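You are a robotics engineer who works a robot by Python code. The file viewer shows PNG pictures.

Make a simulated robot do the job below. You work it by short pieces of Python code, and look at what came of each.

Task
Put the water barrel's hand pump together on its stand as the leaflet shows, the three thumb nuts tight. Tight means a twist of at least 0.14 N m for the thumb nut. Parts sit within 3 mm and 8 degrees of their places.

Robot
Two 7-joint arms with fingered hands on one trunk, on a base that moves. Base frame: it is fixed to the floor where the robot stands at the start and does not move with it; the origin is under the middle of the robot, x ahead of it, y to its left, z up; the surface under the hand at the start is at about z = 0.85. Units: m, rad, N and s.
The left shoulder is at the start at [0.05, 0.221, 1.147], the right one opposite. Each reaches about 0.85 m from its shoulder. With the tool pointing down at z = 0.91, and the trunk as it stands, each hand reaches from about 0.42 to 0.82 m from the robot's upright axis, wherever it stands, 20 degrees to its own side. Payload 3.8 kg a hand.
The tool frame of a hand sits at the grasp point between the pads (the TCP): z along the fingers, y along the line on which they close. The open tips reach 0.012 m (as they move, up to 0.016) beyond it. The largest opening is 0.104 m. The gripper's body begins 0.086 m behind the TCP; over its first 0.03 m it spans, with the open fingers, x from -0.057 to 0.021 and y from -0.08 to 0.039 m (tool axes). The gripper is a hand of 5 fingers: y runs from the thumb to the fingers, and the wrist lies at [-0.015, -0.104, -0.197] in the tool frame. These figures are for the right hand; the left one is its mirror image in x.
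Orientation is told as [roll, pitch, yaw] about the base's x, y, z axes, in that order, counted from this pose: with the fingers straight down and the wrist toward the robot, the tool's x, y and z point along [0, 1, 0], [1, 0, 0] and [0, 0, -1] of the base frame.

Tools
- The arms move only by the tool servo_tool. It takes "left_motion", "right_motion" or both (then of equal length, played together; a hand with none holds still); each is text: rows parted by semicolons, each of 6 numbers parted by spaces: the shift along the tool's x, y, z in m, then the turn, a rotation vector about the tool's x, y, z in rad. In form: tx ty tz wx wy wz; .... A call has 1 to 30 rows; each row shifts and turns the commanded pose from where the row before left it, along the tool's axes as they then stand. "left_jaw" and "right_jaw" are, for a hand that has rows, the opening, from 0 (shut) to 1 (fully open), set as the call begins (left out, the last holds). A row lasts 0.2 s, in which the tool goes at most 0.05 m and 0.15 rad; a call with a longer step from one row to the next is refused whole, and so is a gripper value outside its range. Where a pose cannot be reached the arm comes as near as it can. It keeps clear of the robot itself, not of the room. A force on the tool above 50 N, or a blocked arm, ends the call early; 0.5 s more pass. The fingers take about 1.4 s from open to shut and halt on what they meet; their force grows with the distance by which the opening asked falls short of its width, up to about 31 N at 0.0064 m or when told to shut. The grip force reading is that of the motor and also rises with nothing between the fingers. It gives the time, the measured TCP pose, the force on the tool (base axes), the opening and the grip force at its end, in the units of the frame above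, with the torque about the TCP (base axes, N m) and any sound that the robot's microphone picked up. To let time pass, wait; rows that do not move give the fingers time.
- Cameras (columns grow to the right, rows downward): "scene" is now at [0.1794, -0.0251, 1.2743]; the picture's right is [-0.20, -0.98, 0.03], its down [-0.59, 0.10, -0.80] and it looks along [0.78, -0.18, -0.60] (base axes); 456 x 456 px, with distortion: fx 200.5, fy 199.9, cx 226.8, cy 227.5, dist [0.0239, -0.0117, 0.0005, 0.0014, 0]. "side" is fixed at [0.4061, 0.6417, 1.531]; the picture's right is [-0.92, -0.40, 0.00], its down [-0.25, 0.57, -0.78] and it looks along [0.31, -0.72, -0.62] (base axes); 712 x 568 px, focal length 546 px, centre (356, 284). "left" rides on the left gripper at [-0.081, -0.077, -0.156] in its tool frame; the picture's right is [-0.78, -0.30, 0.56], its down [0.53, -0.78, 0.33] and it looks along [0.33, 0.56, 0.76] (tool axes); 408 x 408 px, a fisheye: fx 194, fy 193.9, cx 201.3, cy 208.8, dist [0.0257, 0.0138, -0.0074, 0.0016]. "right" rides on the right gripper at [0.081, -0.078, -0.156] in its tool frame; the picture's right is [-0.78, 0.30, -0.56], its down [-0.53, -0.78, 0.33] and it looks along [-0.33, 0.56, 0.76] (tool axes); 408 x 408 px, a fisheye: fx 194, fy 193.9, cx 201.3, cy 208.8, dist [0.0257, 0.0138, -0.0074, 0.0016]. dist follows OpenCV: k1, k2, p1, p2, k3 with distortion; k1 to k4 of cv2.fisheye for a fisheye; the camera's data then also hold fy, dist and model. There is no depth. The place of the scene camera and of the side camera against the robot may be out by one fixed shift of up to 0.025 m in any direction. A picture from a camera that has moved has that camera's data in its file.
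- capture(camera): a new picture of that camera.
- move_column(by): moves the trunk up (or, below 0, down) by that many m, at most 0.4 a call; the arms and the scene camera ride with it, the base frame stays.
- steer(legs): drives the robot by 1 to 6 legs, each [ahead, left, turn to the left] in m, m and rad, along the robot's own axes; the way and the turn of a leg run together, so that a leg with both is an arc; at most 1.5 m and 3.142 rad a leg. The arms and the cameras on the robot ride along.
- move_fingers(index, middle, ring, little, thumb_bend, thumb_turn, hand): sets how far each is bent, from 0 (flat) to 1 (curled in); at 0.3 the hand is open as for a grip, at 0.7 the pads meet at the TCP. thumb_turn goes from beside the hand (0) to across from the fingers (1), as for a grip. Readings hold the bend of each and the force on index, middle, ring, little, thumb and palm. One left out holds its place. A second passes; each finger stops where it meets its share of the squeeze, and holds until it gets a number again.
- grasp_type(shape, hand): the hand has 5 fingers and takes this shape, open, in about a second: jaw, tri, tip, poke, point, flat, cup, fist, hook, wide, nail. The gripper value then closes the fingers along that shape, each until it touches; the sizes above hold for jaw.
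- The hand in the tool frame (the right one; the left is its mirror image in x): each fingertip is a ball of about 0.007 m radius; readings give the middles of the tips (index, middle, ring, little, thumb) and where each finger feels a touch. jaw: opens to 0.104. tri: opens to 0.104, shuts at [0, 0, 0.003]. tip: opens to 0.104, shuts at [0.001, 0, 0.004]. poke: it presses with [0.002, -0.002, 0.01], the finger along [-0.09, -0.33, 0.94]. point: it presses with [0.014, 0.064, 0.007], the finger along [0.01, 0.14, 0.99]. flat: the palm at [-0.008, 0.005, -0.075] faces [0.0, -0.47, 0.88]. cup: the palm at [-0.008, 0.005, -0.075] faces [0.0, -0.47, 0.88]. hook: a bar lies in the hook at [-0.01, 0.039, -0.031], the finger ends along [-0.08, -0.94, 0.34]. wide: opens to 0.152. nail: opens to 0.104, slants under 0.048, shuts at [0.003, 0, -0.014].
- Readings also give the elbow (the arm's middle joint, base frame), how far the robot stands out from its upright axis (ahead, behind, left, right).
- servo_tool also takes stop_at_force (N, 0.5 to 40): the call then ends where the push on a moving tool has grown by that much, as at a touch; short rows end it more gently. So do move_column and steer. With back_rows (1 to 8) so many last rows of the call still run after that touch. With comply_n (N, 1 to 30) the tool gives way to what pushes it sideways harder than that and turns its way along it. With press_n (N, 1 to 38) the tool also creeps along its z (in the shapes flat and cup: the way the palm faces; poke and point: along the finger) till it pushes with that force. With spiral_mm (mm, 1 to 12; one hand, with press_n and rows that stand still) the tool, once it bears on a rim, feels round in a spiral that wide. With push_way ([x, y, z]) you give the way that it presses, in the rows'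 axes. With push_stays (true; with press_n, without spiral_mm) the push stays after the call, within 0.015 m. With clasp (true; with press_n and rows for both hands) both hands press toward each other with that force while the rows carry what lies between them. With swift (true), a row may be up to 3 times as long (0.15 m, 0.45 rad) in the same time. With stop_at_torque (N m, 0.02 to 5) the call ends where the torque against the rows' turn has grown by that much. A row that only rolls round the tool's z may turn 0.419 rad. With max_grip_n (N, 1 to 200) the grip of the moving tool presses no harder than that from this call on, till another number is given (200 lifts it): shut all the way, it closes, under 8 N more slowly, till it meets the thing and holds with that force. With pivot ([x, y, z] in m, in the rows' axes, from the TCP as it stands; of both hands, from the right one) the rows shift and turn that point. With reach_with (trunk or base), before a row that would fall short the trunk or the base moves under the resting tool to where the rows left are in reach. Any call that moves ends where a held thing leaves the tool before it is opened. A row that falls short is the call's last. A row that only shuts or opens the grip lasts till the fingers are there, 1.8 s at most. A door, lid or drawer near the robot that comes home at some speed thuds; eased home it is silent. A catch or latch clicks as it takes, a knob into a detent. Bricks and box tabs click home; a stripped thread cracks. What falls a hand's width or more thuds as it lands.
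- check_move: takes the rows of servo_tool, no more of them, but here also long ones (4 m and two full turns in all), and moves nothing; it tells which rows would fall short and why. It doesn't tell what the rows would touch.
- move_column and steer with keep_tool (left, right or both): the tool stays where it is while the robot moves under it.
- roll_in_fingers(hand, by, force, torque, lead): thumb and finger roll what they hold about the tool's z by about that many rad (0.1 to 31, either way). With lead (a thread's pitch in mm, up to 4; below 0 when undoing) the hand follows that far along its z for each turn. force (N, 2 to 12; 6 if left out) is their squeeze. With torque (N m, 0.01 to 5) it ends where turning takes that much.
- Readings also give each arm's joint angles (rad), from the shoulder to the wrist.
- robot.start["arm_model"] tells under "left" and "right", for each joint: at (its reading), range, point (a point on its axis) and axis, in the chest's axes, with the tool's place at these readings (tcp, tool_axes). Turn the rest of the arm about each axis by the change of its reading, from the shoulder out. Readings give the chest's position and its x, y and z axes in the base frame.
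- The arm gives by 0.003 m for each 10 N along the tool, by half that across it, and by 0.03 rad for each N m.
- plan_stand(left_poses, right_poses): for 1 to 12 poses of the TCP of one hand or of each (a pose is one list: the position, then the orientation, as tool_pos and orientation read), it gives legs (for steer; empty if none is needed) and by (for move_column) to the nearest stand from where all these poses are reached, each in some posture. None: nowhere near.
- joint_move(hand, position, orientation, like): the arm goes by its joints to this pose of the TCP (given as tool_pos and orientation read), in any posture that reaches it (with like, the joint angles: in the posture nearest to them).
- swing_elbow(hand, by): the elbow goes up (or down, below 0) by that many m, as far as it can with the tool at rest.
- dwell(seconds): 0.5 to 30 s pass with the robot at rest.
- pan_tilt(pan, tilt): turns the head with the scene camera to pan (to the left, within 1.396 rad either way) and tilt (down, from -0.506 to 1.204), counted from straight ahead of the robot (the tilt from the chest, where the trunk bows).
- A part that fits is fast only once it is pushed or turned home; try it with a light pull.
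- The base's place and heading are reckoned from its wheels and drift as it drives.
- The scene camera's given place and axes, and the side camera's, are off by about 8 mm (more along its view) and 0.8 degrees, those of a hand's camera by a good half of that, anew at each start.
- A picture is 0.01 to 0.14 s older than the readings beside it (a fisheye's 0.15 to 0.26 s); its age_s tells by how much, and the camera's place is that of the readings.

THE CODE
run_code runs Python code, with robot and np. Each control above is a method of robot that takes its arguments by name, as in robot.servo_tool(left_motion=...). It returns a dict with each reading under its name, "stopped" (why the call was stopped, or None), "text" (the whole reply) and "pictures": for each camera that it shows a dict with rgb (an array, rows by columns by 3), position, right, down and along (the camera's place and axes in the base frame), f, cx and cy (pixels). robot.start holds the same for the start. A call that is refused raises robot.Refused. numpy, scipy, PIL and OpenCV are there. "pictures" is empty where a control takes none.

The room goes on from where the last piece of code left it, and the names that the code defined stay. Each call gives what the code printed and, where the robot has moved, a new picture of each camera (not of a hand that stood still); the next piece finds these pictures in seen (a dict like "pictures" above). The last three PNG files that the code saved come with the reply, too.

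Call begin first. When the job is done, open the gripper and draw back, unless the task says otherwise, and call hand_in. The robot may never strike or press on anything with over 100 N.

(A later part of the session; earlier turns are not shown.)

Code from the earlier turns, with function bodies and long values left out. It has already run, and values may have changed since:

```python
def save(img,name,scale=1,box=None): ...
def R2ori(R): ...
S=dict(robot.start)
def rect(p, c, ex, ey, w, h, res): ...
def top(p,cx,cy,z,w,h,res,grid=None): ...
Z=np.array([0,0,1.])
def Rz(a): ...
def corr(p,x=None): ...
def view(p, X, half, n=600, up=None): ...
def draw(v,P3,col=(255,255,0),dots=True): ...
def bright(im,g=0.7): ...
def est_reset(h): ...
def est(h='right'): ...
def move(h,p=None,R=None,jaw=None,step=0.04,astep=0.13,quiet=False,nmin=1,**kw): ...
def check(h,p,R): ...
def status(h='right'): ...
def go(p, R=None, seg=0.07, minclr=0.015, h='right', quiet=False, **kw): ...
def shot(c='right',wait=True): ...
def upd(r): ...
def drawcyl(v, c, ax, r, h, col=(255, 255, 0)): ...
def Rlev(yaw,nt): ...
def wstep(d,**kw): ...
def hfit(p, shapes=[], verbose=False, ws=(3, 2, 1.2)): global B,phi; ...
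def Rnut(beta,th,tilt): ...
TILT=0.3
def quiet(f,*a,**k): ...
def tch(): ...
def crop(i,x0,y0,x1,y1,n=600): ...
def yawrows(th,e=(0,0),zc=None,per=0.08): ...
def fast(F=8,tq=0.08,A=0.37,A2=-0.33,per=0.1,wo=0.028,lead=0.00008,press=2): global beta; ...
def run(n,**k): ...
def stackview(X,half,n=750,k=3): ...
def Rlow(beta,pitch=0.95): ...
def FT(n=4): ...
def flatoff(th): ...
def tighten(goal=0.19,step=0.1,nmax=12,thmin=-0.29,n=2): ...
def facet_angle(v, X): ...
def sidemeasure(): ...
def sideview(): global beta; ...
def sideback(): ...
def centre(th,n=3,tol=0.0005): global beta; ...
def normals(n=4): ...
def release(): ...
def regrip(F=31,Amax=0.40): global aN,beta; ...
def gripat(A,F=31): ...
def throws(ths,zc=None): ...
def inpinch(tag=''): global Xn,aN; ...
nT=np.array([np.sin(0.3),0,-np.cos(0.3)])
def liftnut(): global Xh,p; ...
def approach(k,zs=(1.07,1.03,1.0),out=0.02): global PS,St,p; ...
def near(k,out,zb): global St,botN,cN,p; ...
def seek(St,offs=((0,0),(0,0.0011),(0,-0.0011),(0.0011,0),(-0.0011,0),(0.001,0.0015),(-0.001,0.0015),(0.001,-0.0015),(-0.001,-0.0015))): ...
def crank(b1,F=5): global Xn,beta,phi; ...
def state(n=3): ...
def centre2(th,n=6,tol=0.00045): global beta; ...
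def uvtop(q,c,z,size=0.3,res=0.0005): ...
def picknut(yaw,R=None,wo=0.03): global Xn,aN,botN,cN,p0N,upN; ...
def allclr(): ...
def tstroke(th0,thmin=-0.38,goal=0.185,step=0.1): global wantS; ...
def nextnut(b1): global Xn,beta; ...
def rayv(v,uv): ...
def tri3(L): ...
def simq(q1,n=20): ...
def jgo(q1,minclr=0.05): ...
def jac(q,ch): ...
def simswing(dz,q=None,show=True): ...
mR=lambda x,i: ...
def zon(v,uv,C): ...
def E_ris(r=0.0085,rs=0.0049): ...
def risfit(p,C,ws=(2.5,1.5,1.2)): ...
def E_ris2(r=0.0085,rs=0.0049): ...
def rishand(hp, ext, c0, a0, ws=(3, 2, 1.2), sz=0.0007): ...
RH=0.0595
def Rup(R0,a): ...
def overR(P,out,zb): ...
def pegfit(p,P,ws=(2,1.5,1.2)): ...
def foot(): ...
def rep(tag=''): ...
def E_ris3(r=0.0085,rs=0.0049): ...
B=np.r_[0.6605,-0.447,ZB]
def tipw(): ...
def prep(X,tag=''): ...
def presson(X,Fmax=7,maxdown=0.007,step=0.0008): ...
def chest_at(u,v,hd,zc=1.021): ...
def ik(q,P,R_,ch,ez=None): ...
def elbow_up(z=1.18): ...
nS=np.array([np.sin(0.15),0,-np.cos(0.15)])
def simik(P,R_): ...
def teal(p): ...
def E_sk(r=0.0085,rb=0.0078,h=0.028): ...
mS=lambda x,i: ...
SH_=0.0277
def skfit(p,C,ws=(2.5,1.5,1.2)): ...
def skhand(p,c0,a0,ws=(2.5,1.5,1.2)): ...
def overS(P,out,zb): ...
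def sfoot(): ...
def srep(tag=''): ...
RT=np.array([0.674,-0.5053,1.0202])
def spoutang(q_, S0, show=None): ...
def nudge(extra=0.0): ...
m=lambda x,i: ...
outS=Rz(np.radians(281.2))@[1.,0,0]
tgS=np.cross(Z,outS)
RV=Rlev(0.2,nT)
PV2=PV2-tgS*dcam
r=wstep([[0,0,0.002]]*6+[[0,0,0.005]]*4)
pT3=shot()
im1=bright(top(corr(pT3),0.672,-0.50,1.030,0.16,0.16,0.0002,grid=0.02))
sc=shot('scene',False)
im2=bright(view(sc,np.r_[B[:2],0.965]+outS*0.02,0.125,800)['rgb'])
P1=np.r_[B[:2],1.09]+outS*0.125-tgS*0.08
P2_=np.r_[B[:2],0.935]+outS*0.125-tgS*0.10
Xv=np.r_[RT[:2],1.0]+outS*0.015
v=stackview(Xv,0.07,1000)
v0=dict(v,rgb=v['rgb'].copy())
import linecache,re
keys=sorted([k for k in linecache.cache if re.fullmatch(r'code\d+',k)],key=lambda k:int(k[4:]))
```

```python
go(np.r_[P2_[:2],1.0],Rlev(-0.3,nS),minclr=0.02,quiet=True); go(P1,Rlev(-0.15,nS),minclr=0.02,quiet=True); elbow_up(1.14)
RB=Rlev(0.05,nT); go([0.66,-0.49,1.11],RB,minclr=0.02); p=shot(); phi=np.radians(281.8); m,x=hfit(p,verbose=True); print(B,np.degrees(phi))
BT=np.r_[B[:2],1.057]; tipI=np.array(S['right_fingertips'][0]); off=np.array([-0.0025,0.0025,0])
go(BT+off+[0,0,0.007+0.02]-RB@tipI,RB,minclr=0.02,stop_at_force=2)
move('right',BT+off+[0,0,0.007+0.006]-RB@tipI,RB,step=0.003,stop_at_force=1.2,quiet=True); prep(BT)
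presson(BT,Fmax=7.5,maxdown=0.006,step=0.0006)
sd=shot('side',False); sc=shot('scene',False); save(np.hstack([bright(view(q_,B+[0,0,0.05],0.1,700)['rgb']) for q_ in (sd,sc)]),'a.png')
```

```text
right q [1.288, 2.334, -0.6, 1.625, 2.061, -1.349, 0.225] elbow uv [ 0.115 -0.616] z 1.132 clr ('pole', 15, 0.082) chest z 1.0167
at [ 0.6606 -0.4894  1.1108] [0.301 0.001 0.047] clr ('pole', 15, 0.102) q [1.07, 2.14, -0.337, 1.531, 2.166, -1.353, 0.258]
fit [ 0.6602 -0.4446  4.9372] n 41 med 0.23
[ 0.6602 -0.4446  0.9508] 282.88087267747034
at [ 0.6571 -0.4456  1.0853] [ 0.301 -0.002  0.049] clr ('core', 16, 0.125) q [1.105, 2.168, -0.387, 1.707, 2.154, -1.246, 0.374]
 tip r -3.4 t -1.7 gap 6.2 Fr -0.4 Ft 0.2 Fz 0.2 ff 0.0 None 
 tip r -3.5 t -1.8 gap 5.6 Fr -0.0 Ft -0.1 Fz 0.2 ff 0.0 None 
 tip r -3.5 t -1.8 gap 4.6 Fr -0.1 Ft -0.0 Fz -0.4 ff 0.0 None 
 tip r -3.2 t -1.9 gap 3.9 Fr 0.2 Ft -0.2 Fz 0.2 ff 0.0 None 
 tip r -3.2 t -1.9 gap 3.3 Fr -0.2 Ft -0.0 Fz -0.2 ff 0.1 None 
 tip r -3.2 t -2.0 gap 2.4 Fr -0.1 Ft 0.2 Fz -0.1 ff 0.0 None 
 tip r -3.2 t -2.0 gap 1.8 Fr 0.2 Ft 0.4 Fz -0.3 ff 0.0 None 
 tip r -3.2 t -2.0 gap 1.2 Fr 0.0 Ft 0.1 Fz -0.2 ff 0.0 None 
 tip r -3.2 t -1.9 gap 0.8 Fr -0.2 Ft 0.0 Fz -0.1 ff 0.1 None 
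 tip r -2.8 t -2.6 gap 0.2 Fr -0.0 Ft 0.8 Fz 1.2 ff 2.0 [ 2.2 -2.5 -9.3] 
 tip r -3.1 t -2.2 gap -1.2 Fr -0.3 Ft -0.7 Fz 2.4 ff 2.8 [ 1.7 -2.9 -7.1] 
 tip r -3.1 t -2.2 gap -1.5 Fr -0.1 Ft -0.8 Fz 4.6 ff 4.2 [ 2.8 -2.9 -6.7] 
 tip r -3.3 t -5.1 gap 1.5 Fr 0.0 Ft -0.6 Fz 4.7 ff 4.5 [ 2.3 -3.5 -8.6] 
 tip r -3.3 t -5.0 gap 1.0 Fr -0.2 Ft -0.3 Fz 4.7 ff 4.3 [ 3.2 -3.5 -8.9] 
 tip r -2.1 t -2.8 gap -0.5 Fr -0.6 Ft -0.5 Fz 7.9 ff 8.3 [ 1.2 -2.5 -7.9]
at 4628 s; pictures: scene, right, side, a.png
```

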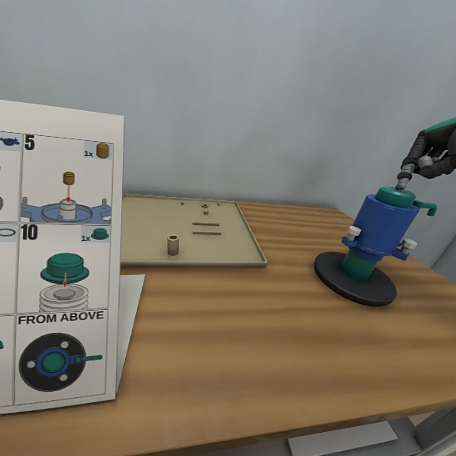

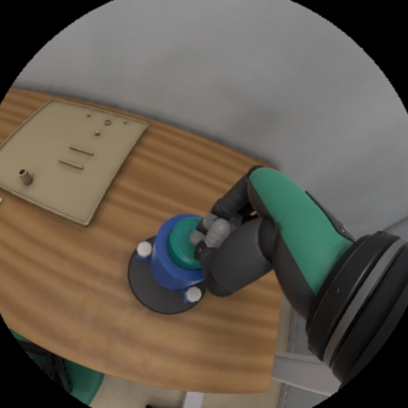

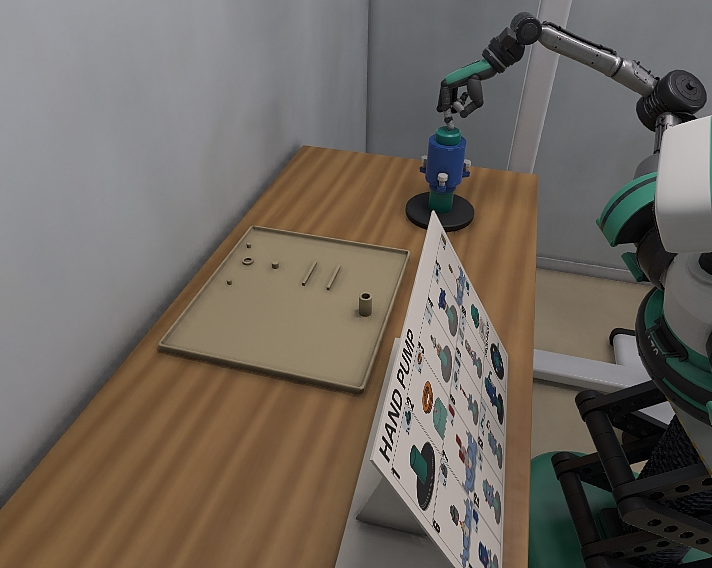

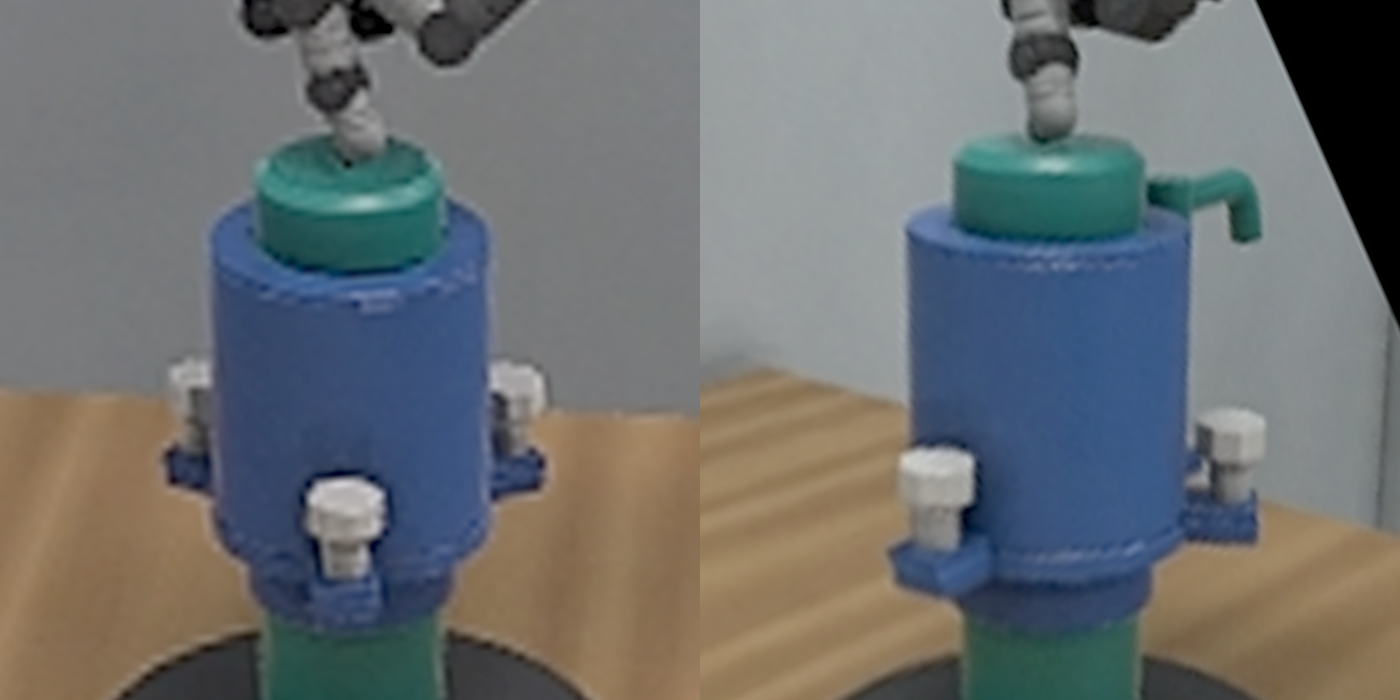

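```python
presson(BT,Fmax=11.5,maxdown=0.004,step=0.0006)
r=wstep([[0,0,0.0015]]*6+[[0,0,0.005]]*6); print(r.get('heard'))
go([0.66,-0.40,1.12],RB,minclr=0.02); p=shot()
# direction of the table in the present odometry, from the tray's rims
im=top(corr(p),0.80,-0.15,0.8665,0.6,0.5,0.0005,grid=0.05); save(bright(im),'a.png')
```

```text
tip r -3.5 t -5.0 gap -0.4 Fr 0.8 Ft 0.5 Fz 7.8 ff 7.5 [ 2.1 -3.3 -7.1] 
 tip r -4.9 t -12.6 gap 3.9 Fr -0.3 Ft 0.5 Fz 2.2 ff 0.9 [ 0.4 -3.7 -9.9] 
 tip r -4.8 t -7.5 gap 0.2 Fr -1.0 Ft -1.6 Fz 7.0 ff 7.0 [ 0.8 -2.9 -7.6] 
 tip r -4.3 t -5.3 gap -1.7 Fr -0.8 Ft -2.2 Fz 9.0 ff 9.4 [ 2.8 -2.9 -7.9] 
 tip r -3.8 t -4.9 gap -0.1 Fr 0.1 Ft -1.9 Fz 9.3 ff 8.8 [ 1.2 -2.6 -8.7] 
 tip r -5.1 t -9.3 gap 1.2 Fr -0.1 Ft 0.4 Fz 7.1 ff 6.8 [ 3.8 -3.1 -8.7] 
 tip r -4.2 t -6.7 gap -0.9 Fr -0.1 Ft -1.5 Fz 9.4 ff 9.1 [ 3.3 -2.9 -7.8] 
 tip r -3.9 t -6.2 gap -2.6 Fr -0.7 Ft -2.2 Fz 11.1 ff 11.2 [ 2.9 -2.8 -7.2] 
 tip r -4.0 t -6.3 gap -2.5 Fr -0.1 Ft -2.2 Fz 13.9 ff 13.4 [ 2.4 -2.8 -7. ] 
None
at [ 0.6596 -0.4001  1.1193] [0.296 0.004 0.054] clr ('core', 16, 0.154) q [0.904, 2.185, -0.14, 1.677, 2.178, -1.281, 0.473]
at 4643 s; pictures: scene, right, side, a.png
```

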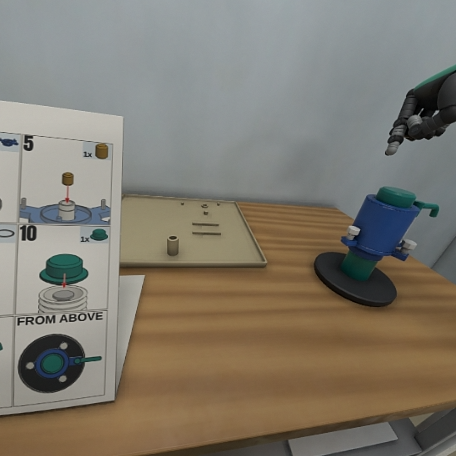

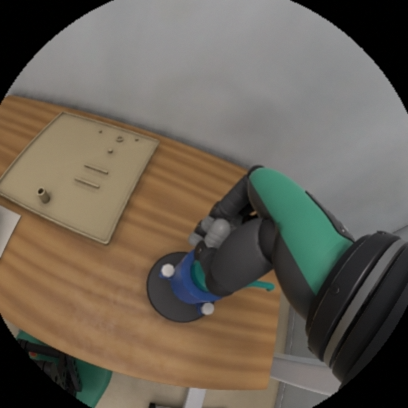

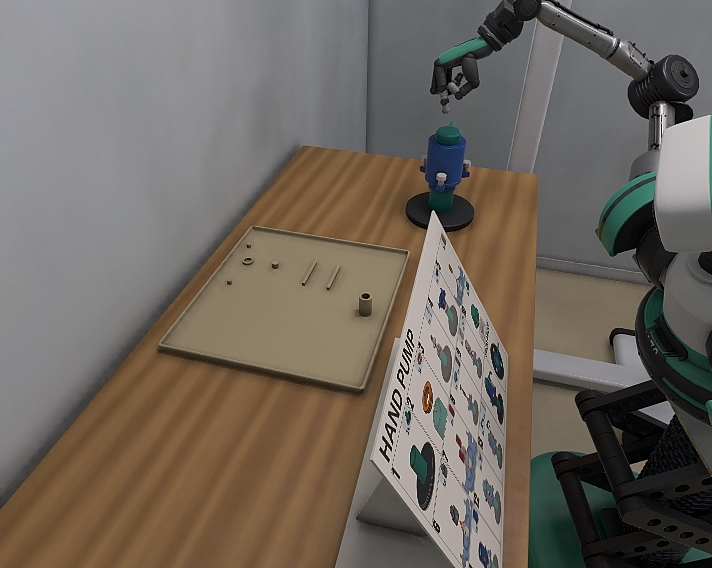

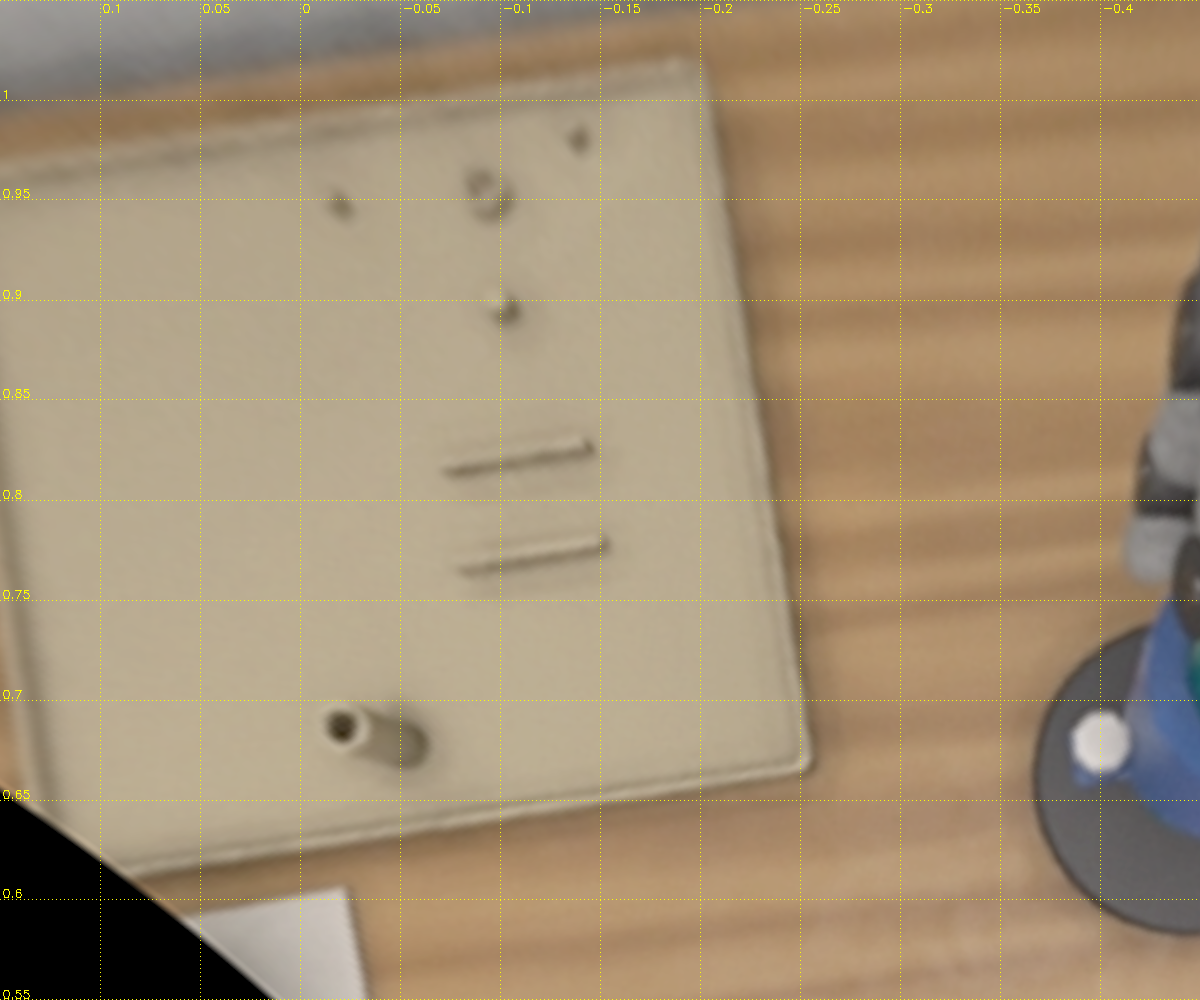

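```python
go([0.675,-0.52,1.11],Rlev(0.2,nT),minclr=0.02); p=shot(); phi=np.radians(283); m,x=hfit(p,verbose=True); print(B,np.degrees(phi))
outS=Rz(phi)@[1.,0,0]; tgS=np.cross(Z,outS); RP=Rnut(phi,0,TILT); upd(robot.grasp_type(shape='poke',hand='right')); upd(robot.dwell(seconds=1)); est_reset('right'); tipI=np.array(S['right_fingertips'][0]); print(tipI)
HT=np.r_[B[:2],1.034]+outS*0.0355
go(HT+outS*0.002+[0,0,0.007+0.035]-RP@tipI,RP,stop_at_force=2,quiet=True)
move('right',HT+[0,0,0.007+0.005]-RP@tipI,RP,step=0.003,stop_at_force=1.2,quiet=True); prep(HT)
p=shot(); w=view(p,HT,0.04,700); save(bright(w['rgb']),'a.png')
```

```text
at [ 0.6756 -0.522   1.111 ] [ 0.302 -0.     0.196] clr ('pole', 15, 0.083) q [0.948, 2.044, -0.222, 1.293, 2.204, -1.47, 0.002]
fit [ 0.6624 -0.4464  4.9243] n 36 med 0.12
[ 0.6624 -0.4464  0.9508] 282.1424130071954
[ 0.0018 -0.0005  0.0031]
 tip r 0.7 t -0.1 gap 5.3 Fr -0.2 Ft -0.0 Fz 0.0 ff 0.0 None
at 4653 s; pictures: scene, right, side, a.png
```

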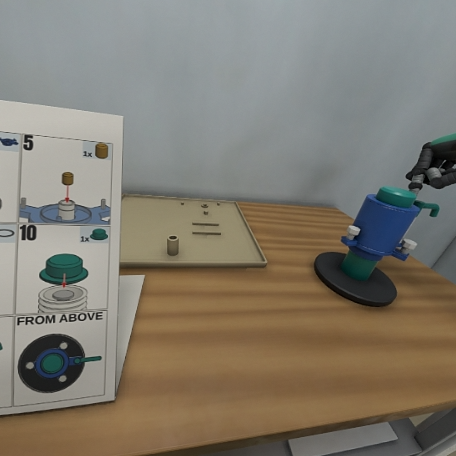

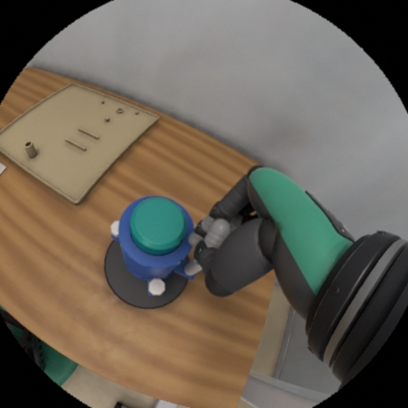

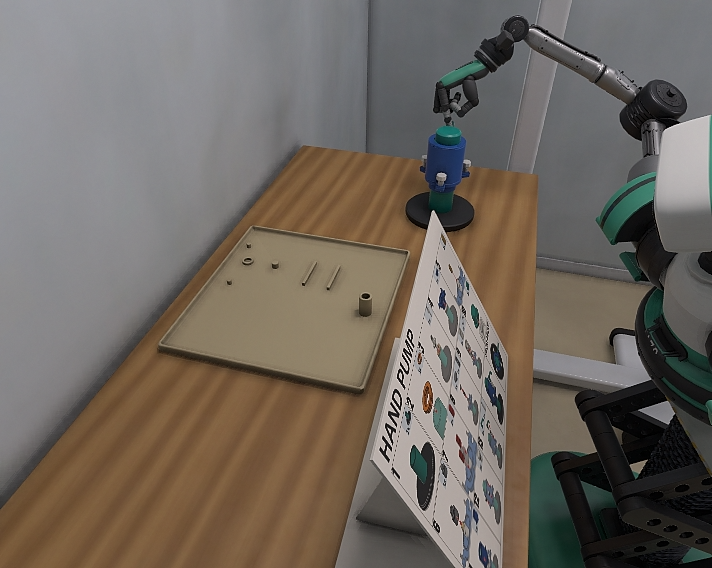

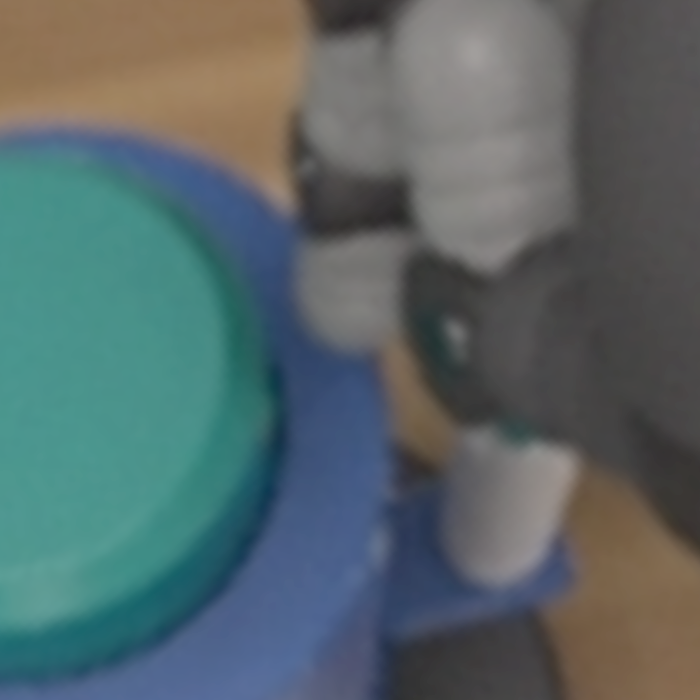

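```python
quiet(wstep,[-outS*0.0011]*2); presson(HT,Fmax=5.5,maxdown=0.004,step=0.0006)
r=wstep([[0,0,0.0015]]*4+[[0,0,0.005]+outS*0.0005]*7); print(r.get('heard'))
go([0.69,-0.52,1.095],RV,quiet=True); go(PV2,RV,minclr=0.02); pT3=shot(); S1,pa_,oa=spoutang(pT3,RT)
save(bright(top(corr(pT3),0.668,-0.48,1.030,0.2,0.16,0.0002,grid=0.02)),'a.png')
```

```text
tip r -1.4 t -0.3 gap 5.8 Fr -0.4 Ft 0.1 Fz -0.2 ff 0.1 None 
 tip r -1.4 t -0.3 gap 5.2 Fr 0.0 Ft -0.0 Fz -0.2 ff 0.0 None 
 tip r -2.1 t -0.6 gap 4.7 Fr -0.1 Ft 0.1 Fz -0.1 ff 0.0 None 
 tip r -2.3 t -0.7 gap 4.7 Fr 0.2 Ft -0.6 Fz 0.3 ff 0.1 None 
 tip r -2.2 t -1.1 gap 4.3 Fr 0.1 Ft 0.0 Fz 0.1 ff 0.0 None 
 tip r -2.2 t -1.1 gap 3.7 Fr 0.3 Ft -0.1 Fz 0.1 ff 0.1 None 
 tip r -2.2 t -1.4 gap 3.2 Fr 0.1 Ft -0.1 Fz 0.3 ff 0.1 None 
 tip r -2.2 t -1.4 gap 2.6 Fr 0.1 Ft -0.0 Fz 0.1 ff 0.0 None 
 tip r -2.3 t -1.5 gap 2.2 Fr -0.0 Ft 0.2 Fz 0.1 ff 0.0 None 
 tip r -1.7 t -1.4 gap 1.8 Fr 0.2 Ft 0.0 Fz 0.0 ff 0.1 None 
 tip r -2.0 t -1.2 gap 1.2 Fr 0.0 Ft -0.2 Fz -0.3 ff 0.0 None 
 tip r -1.7 t -1.2 gap 0.6 Fr 0.1 Ft 0.4 Fz 0.6 ff 0.0 None 
 tip r -1.8 t -1.6 gap 0.2 Fr -0.2 Ft 0.2 Fz 1.1 ff 0.1 None 
 tip r -1.8 t -1.6 gap -0.4 Fr 0.7 Ft 0.0 Fz 3.0 ff 0.2 None 
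 tip r -1.7 t -2.3 gap -0.6 Fr 1.5 Ft -0.5 Fz 4.4 ff 0.0 None 
 tip r -3.2 t -2.4 gap -0.9 Fr 1.8 Ft -0.7 Fz 4.4 ff 0.6 [ 2.5 -1.9 -6.1] 
 tip r -1.7 t -2.6 gap -1.4 Fr 0.9 Ft -1.2 Fz 2.7 ff 0.1 None 
 tip r -1.6 t -0.3 gap -2.1 Fr 0.6 Ft -1.1 Fz 3.0 ff 0.1 None 
 tip r -1.1 t -0.5 gap -2.6 Fr 0.8 Ft -1.3 Fz 3.4 ff 0.1 None 
 tip r -1.1 t -2.0 gap -3.0 Fr 1.1 Ft -0.8 Fz 4.6 ff 0.0 None 
 tip r -1.2 t -2.0 gap -3.5 Fr 1.5 Ft -0.9 Fz 5.3 ff 0.0 None 
 tip r -1.4 t -2.3 gap -3.5 Fr 1.5 Ft -1.1 Fz 6.3 ff 0.0 None 
None
at [ 0.7596 -0.5471  1.0898] [0.299 0.002 0.201] clr ('pole', 15, 0.093) q [0.264, 2.035, 0.194, 0.834, 2.321, -1.44, -0.236]
pipe 283.8 outlet 281.1 diff 2.7 nut scores 6.3 7.8 span 0.0904 root offset 0.5
at 4685 s; pictures: scene, right, side, a.png
```

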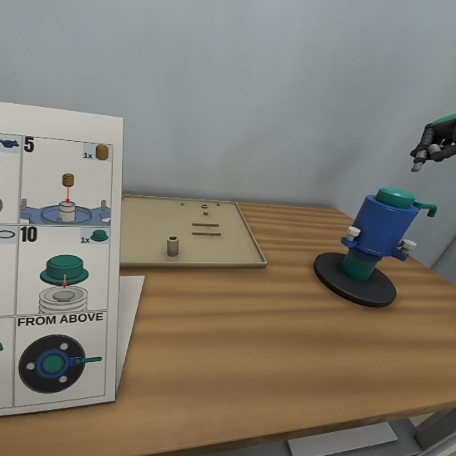

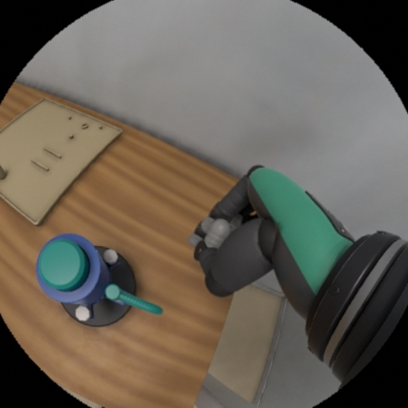

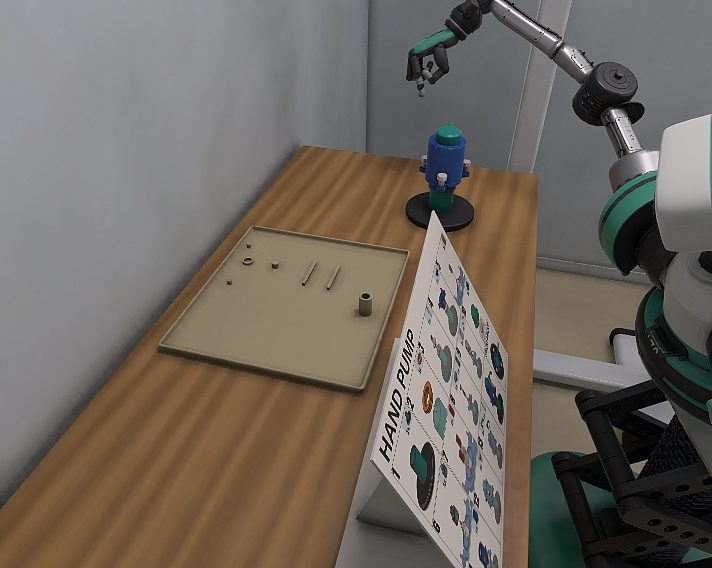

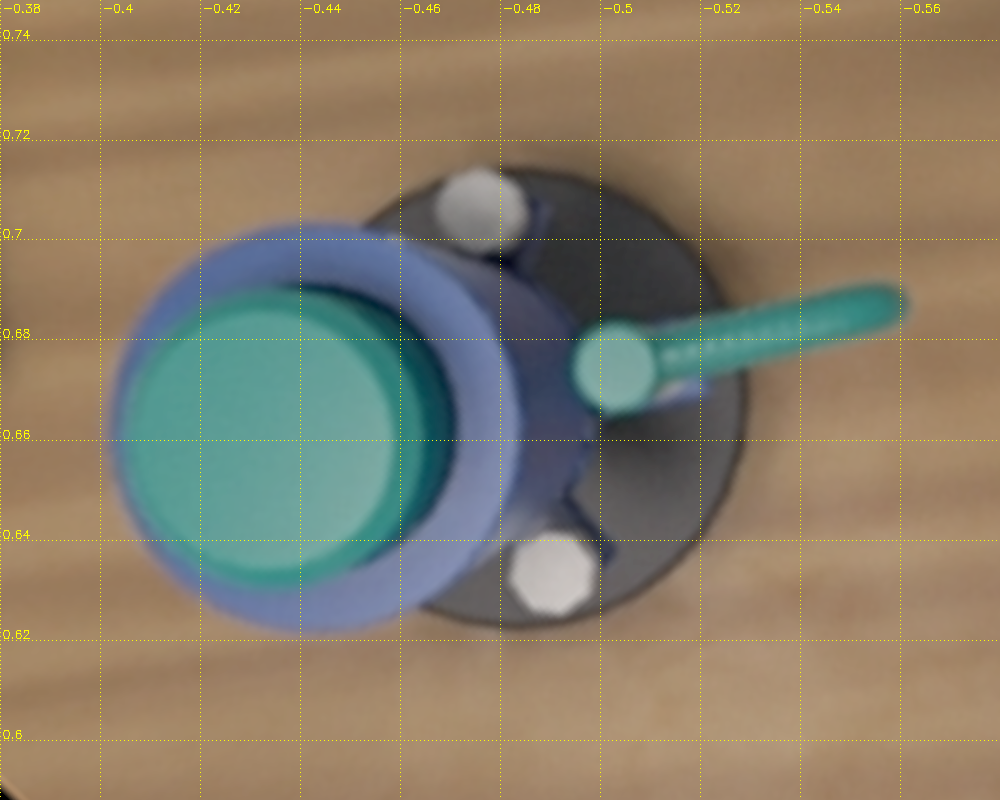

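```python
status()
print(B, RT, outS, tgS)
from PIL import Image
for c in ('side','scene','right'):
    r = robot.capture(camera=c)
    Image.fromarray(r['pictures'][c]['rgb']).save(f'cur_{c}.png')
```

```text
right q [0.271, 2.033, 0.19, 0.84, 2.318, -1.436, -0.232] elbow uv [ 0.297 -0.603] z 1.14 clr ('pole', 12, 0.1) chest z 1.0184
[ 0.6624 -0.4464  0.9508] [ 0.674  -0.5053  1.0202] [ 0.2103 -0.9776  0.    ] [ 0.9776  0.2103 -0.    ]
at 4685 s; pictures: cur_side.png, cur_scene.png, cur_right.png
```

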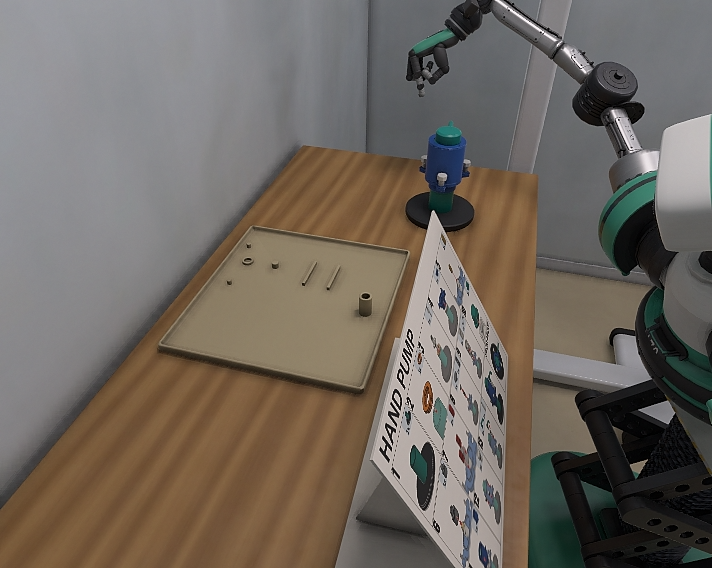

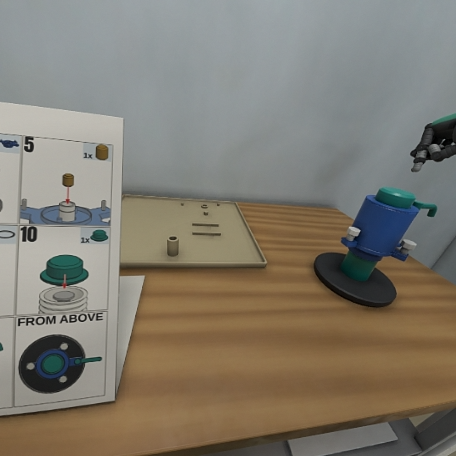

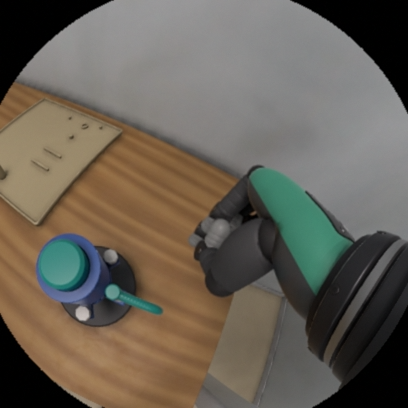

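```python
q_=shot(); S1,pa_,oa_=spoutang(q_,RT); print(S1)
p0,Ra=est(); print('tcp',p0,'ori',np.round(R2ori(Ra),3))
print('tips tool',S['right_fingertips'])
for i,t in enumerate(S['right_fingertips']): print(i, np.round(p0+Ra@np.array(t),4))
od=Rz(np.radians(pa_))@[1.,0,0]; td=np.cross(Z,od)
Xp=S1+od*0.037
print('pipe point',Xp, 'r',np.linalg.norm(Xp[:2]-B[:2]))
tipt=Xp+td*0.022
off=tipt-tipw(); print('shift',off)
for i,t in enumerate(S['right_fingertips']):
    w=p0+off+Ra@np.array(t); print(i,np.round(w,4),'r from axis %.3f'%np.linalg.norm(w[:2]-B[:2]),'along %.3f side %.3f'%((w-S1)@od,(w-S1)@td))
print(check('right',p0+off,Ra))
print(np.round(Ra,3))
```

```text
pipe 283.9 outlet 281.2 diff 2.7 nut scores 6.6 8.1 span 0.0904 root offset 0.5
[ 0.6745 -0.5052  1.03  ]
tcp [ 0.7593 -0.5468  1.0895] ori [0.298 0.002 0.202]
tips tool [[0.0023, -0.0006, 0.003], [-0.0087, -0.0047, -0.0469], [-0.0254, -0.0071, -0.0555], [-0.038, -0.0085, -0.061], [0.0058, -0.0021, -0.0408]]
0 [ 0.7581 -0.5439  1.0873]
1 [ 0.7592 -0.5693  1.1318]
2 [ 0.7606 -0.5879  1.1351]
3 [ 0.7619 -0.6016  1.1367]
4 [ 0.7586 -0.5535  1.1302]
pipe point [ 0.6834 -0.5411  1.03  ] r 0.0969635869675247
shift [-0.0534  0.008  -0.0573]
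0 [ 0.7047 -0.5358  1.03  ] r from axis 0.099 along 0.037 side 0.022
1 [ 0.7058 -0.5613  1.0745] r from axis 0.123 along 0.062 side 0.017
2 [ 0.7072 -0.5799  1.0778] r from axis 0.141 along 0.080 side 0.014
3 [ 0.7086 -0.5936  1.0794] r from axis 0.154 along 0.094 side 0.012
4 [ 0.7052 -0.5454  1.0729] r from axis 0.108 along 0.046 side 0.020
every row is in reach
[[-0.191  0.98  -0.06 ]
 [ 0.937  0.2    0.287]
 [ 0.293 -0.002 -0.956]]
at 4686 s; pictures: scene, side
```

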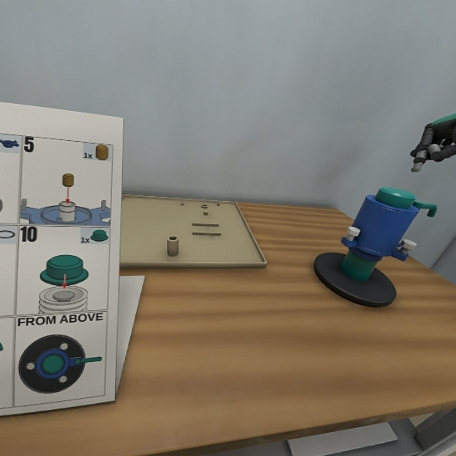

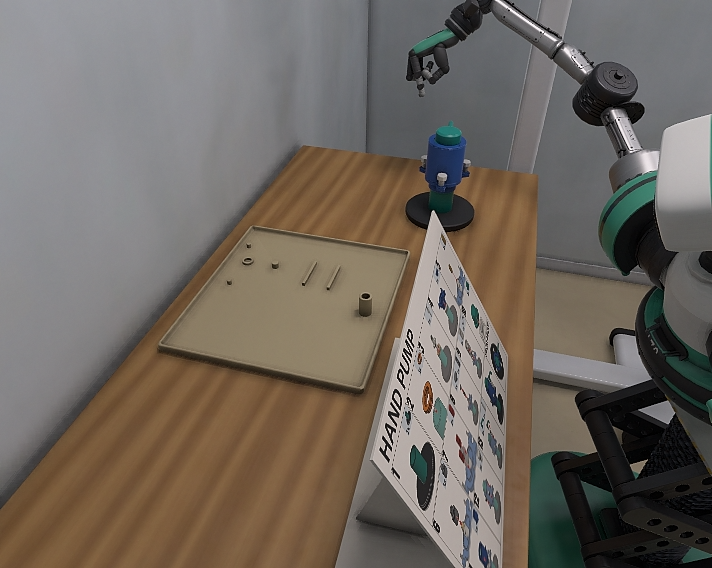

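```python
RN=Ra.copy(); PN=p0+off
go(PN+td*0.008+Z*0.035,RN)
go(PN+td*0.008,RN,stop_at_force=3)
go(PN,RN,stop_at_force=3)
def nrep(tag=''):
    r=upd(robot.dwell(seconds=0.5)); F=np.array(S['right_mean force']); t=tipw()
    print(tag,'along %.1f side %.1f z %.4f'%((t-S1)@od*1e3,(t-S1)@td*1e3,t[2]),'Fside %.2f Fz %.2f'%(F@td,F[2]),'ff',S['right_finger forces'][0],S.get('right_touch',[None])[0] if S.get('right_touch') else None,r.get('heard',''))
    return F
nrep(); allclr()
```

```text
at [ 0.7147 -0.5374  1.0658] [ 0.297 -0.     0.2  ] clr ('pole', 15, 0.086) q [0.874, 1.916, -0.195, 1.22, 2.108, -1.419, -0.061]
at [ 0.7139 -0.5362  1.0319] [0.297 0.001 0.202] clr ('pole', 12, 0.086) q [1.059, 1.913, -0.429, 1.318, 2.103, -1.347, -0.059]
at [ 0.7059 -0.5382  1.0322] [0.298 0.001 0.2  ] clr ('pole', 15, 0.081) q [1.101, 1.934, -0.475, 1.337, 2.121, -1.344, -0.065]
 along 36.9 side 22.7 z 1.0301 Fside 0.18 Fz 0.00 ff 0.1 None 
{'board': (0, 0.319), 'table': (0, 0.186), 'wall': (19, 0.329), 'pole': (15, 0.081), 'pump': (16, 0.161), 'core': (16, 0.116), 'holder': (0, 0.467), 'outlet': (16, 0.128)}
at 4689 s; pictures: scene, right, side
```

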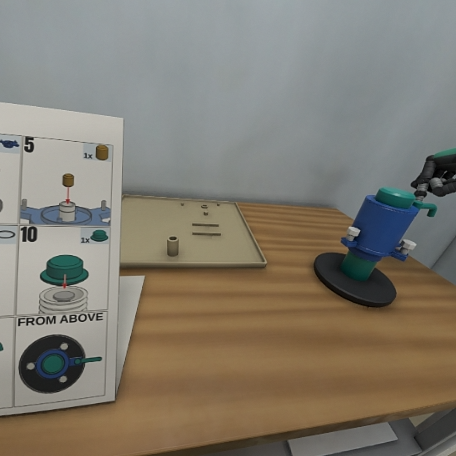

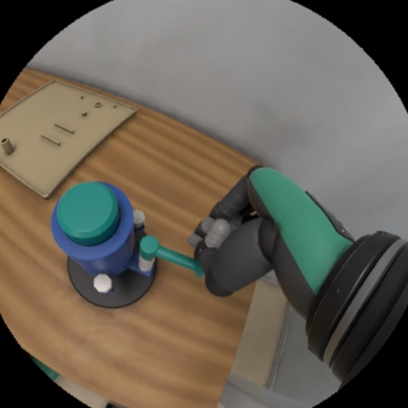

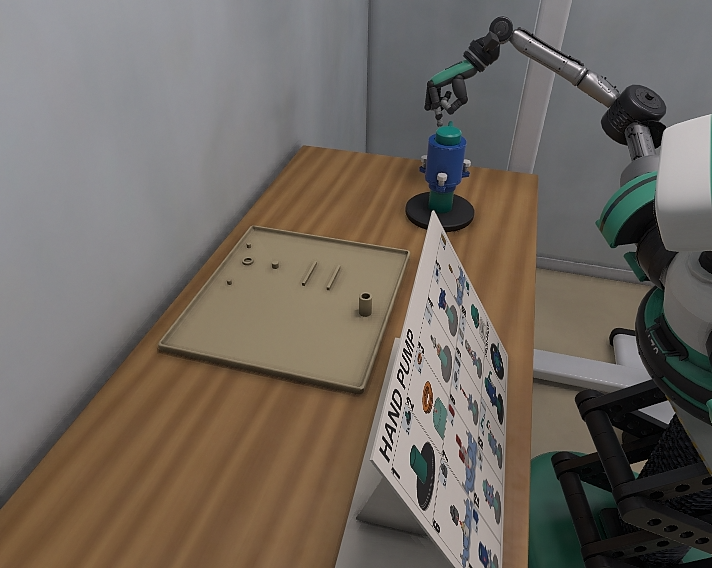

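```python
def pipeoff():
    q=shot(); res=0.0002
    im=rect(corr(q),S1+od*0.018,od,-td,0.016,0.03,res).astype(float); g=np.clip(im[...,1]-im[...,0]-5,0,40)
    yy=(np.arange(g.shape[0])-(g.shape[0]-1)/2)*res
    c=-(g*yy[:,None]).sum()/g.sum()
    print('   pipe offset at 18 mm: %.2f mm'%(c*1e3)); return c
c0=pipeoff()
for d in (0.004,0.007,0.009,0.0105,0.012):
    move('right',PN-td*d,RN,quiet=True,stop_at_force=2.5)
    F=nrep('d %.1f'%(d*1e3)); c=pipeoff()
    if c<c0-0.001 or F@td>1.5: break
```

```text
pipe offset at 18 mm: -0.85 mm
d 4.0 along 37.5 side 19.4 z 1.0299 Fside -0.41 Fz 0.12 ff 0.0 None 
   pipe offset at 18 mm: -0.52 mm
d 7.0 along 38.0 side 15.9 z 1.0299 Fside 0.17 Fz 0.08 ff 0.0 None 
   pipe offset at 18 mm: 0.06 mm
d 9.0 along 36.1 side 14.1 z 1.0294 Fside -0.22 Fz -0.52 ff 0.0 None 
   pipe offset at 18 mm: 0.46 mm
d 10.5 along 36.1 side 12.4 z 1.0292 Fside 0.34 Fz -0.01 ff 0.1 None 
   pipe offset at 18 mm: -0.01 mm
d 12.0 along 36.1 side 11.1 z 1.0293 Fside 0.58 Fz -0.15 ff 0.1 None 
   pipe offset at 18 mm: -1.13 mm
at 4698 s; pictures: scene, right, side
```

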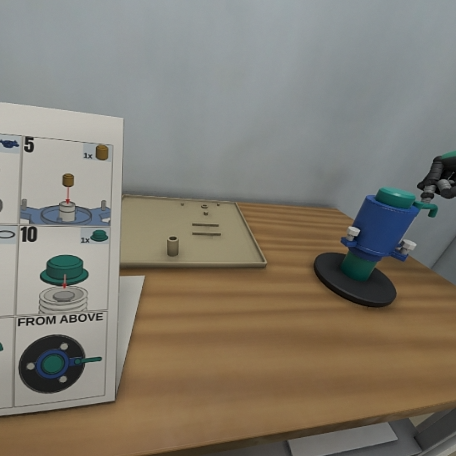

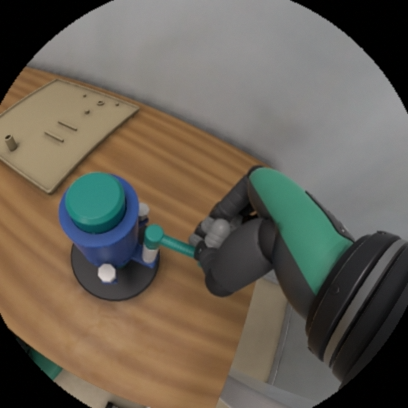

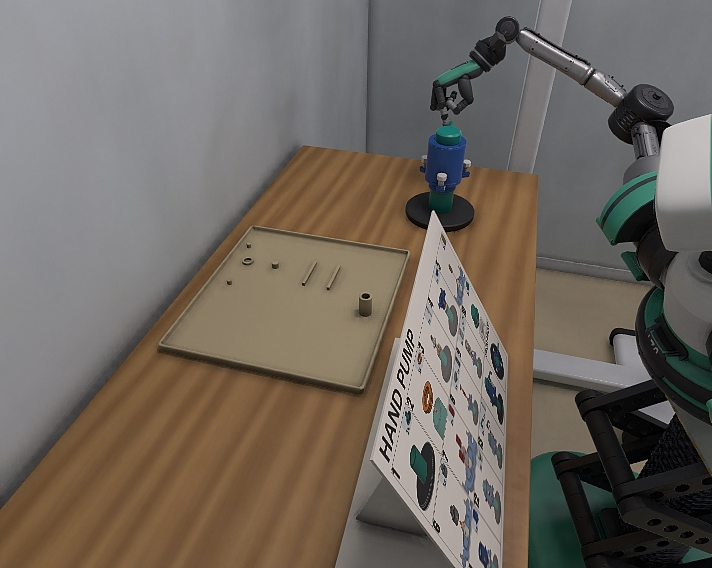

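```python
for d in (0.0135,0.015):
    move('right',PN-td*d,RN,quiet=True,stop_at_force=2.5)
    F=nrep('d %.1f'%(d*1e3)); c=pipeoff()
go(PN+td*0.004,RN); nrep('back')
go(PN+td*0.010+Z*0.04,RN)
go(PV2,RV)
elbow_up()
q_=shot(); print(spoutang(q_,RT))
```

```text
d 13.5 along 36.4 side 9.4 z 1.0294 Fside -0.02 Fz -0.44 ff 0.1 None 
   pipe offset at 18 mm: -2.41 mm
d 15.0 along 36.3 side 8.0 z 1.0294 Fside 0.51 Fz 0.05 ff 0.0 None 
   pipe offset at 18 mm: -3.71 mm
at [ 0.7098 -0.538   1.032 ] [0.298 0.003 0.202] clr ('pole', 15, 0.082) q [1.079, 1.913, -0.44, 1.314, 2.1, -1.363, -0.063]
back along 36.7 side 25.9 z 1.0303 Fside -0.16 Fz -0.10 ff 0.0 None 
at [ 0.7161 -0.5362  1.0725] [0.299 0.005 0.201] clr ('pole', 15, 0.088) q [0.801, 1.895, -0.082, 1.18, 2.075, -1.464, -0.054]
at [ 0.7603 -0.5479  1.0911] [ 0.305 -0.001  0.203] clr ('pole', 12, 0.099) q [0.223, 2.023, 0.26, 0.803, 2.3, -1.457, -0.239]
right q [0.225, 2.253, -0.255, 0.801, 2.854, -1.347, -0.414] elbow uv [ 0.299 -0.572] z 1.181 clr ('pole', 15, 0.103) chest z 1.0185
pipe 280.7 outlet 278.6 diff 2.1 nut scores 6.9 8.7 span 0.0902 root offset -2.6
(array([ 0.6715, -0.5058,  1.03  ]), np.float64(280.690934047393), np.float64(278.5614933772087))
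at 4706 s; pictures: scene, right, side
```

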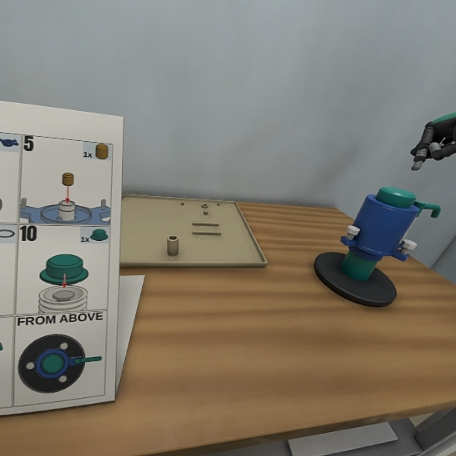

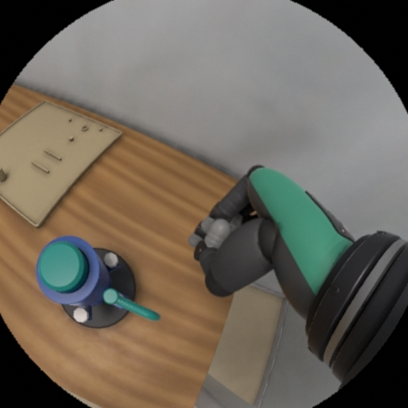

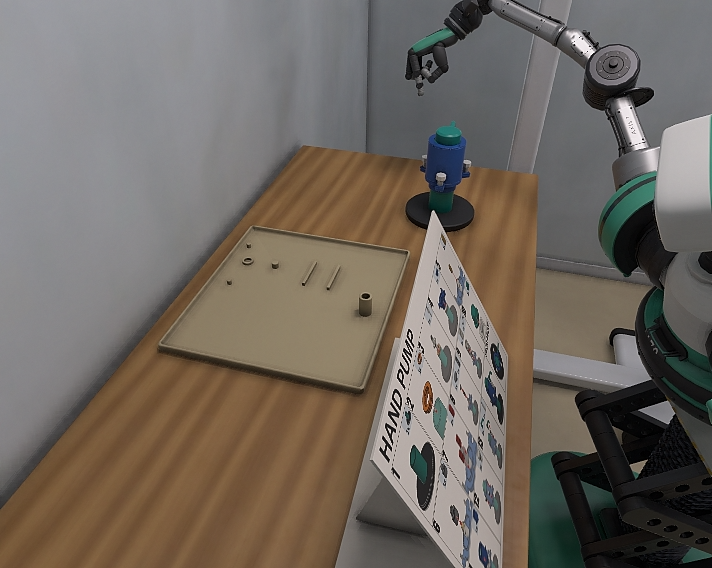

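```python
print(check('right',np.array([0.76,-0.50,1.16]),RV))
go([0.76,-0.52,1.15],RV)
allclr()
upd(robot.grasp_type(shape='jaw',hand='right')); est_reset('right')
print(S['right_fingertips'], S.get('right_opening'))
status()
```

```text
every row is in reach
at [ 0.76   -0.5202  1.149 ] [ 0.298 -0.     0.202] clr ('pole', 15, 0.122) q [0.11, 2.293, -0.01, 0.634, 2.744, -1.489, -0.314]
{'board': (0, 0.321), 'table': (0, 0.188), 'wall': (19, 0.276), 'pole': (15, 0.122), 'pump': (6, 0.215), 'core': (9, 0.189), 'holder': (0, 0.469), 'outlet': (10, 0.229)}
[[0.0055, 0.053, 0.004], [-0.0105, 0.0548, 0.0035], [-0.027, 0.053, 0.0023], [-0.0426, 0.0482, -0.0146], [0.0014, -0.0558, 0.0016]] None
right q [0.11, 2.292, -0.01, 0.634, 2.744, -1.489, -0.316] elbow uv [ 0.317 -0.557] z 1.189 clr ('pole', 15, 0.122) chest z 1.0194
at 4709 s; pictures: scene, right, side
```

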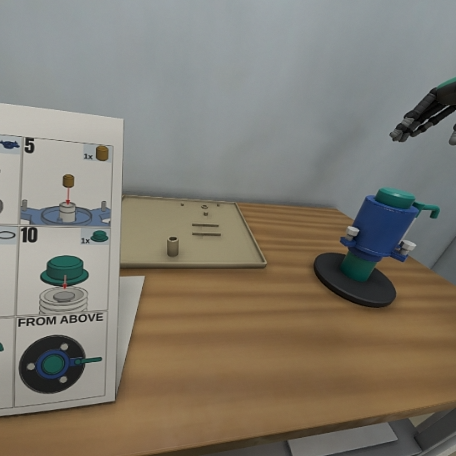

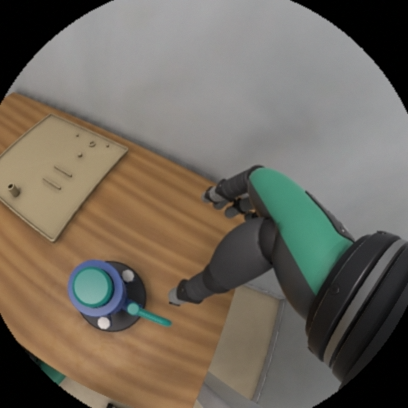

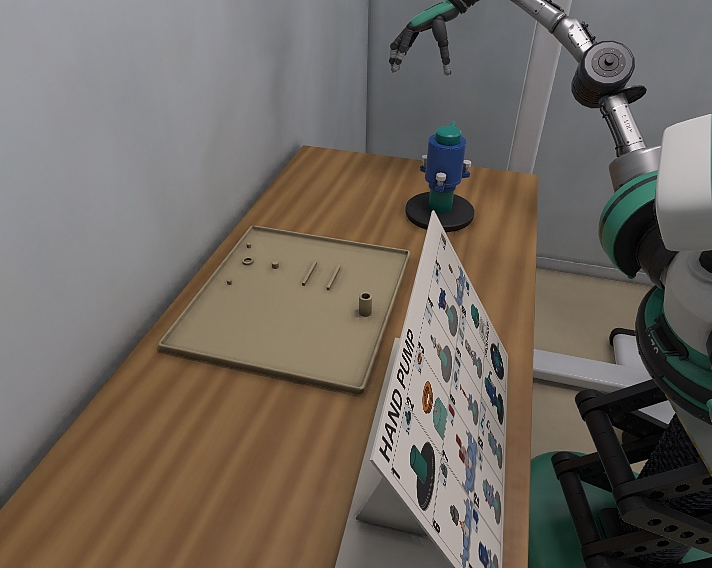

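```python
for P_ in ([0.76,-0.42,1.22],[0.74,-0.36,1.24],[0.74,-0.30,1.24]):
    print(P_,check('right',np.array(P_),Rlev(0.1,nT)))
go([0.76,-0.42,1.21],Rlev(0.1,nT))
allclr(); status()
upd(robot.dwell(seconds=3))
from PIL import Image
a=robot.capture(camera='side')['pictures']['side']['rgb']; b=robot.capture(camera='scene')['pictures']['scene']['rgb']
A_=Image.fromarray(a).crop((380,100,510,245)).resize((650,725),Image.BICUBIC)
B_=Image.fromarray(b).crop((305,170,455,315)).resize((750,725),Image.BICUBIC)
W_=Image.new('RGB',(1400,725)); W_.paste(A_,(0,0)); W_.paste(B_,(650,0)); W_.save('final.png')
```

```text
[0.76, -0.42, 1.22] every row is in reach
[0.74, -0.36, 1.24] every row is in reach
[0.74, -0.3, 1.24] every row is in reach
at [ 0.7589 -0.42    1.2104] [0.298 0.002 0.098] clr ('pole', 15, 0.167) q [0.103, 2.339, 0.405, 0.78, 2.37, -1.489, 0.11]
{'board': (0, 0.321), 'table': (0, 0.188), 'wall': (19, 0.265), 'pole': (11, 0.21), 'pump': (6, 0.229), 'core': (6, 0.203), 'holder': (0, 0.469), 'outlet': (6, 0.256)}
right q [0.103, 2.339, 0.405, 0.78, 2.37, -1.489, 0.11] elbow uv [ 0.315 -0.539] z 1.207 clr ('table', 0, 0.188) chest z 1.0194
at 4718 s; pictures: scene, right, side, final.png
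```

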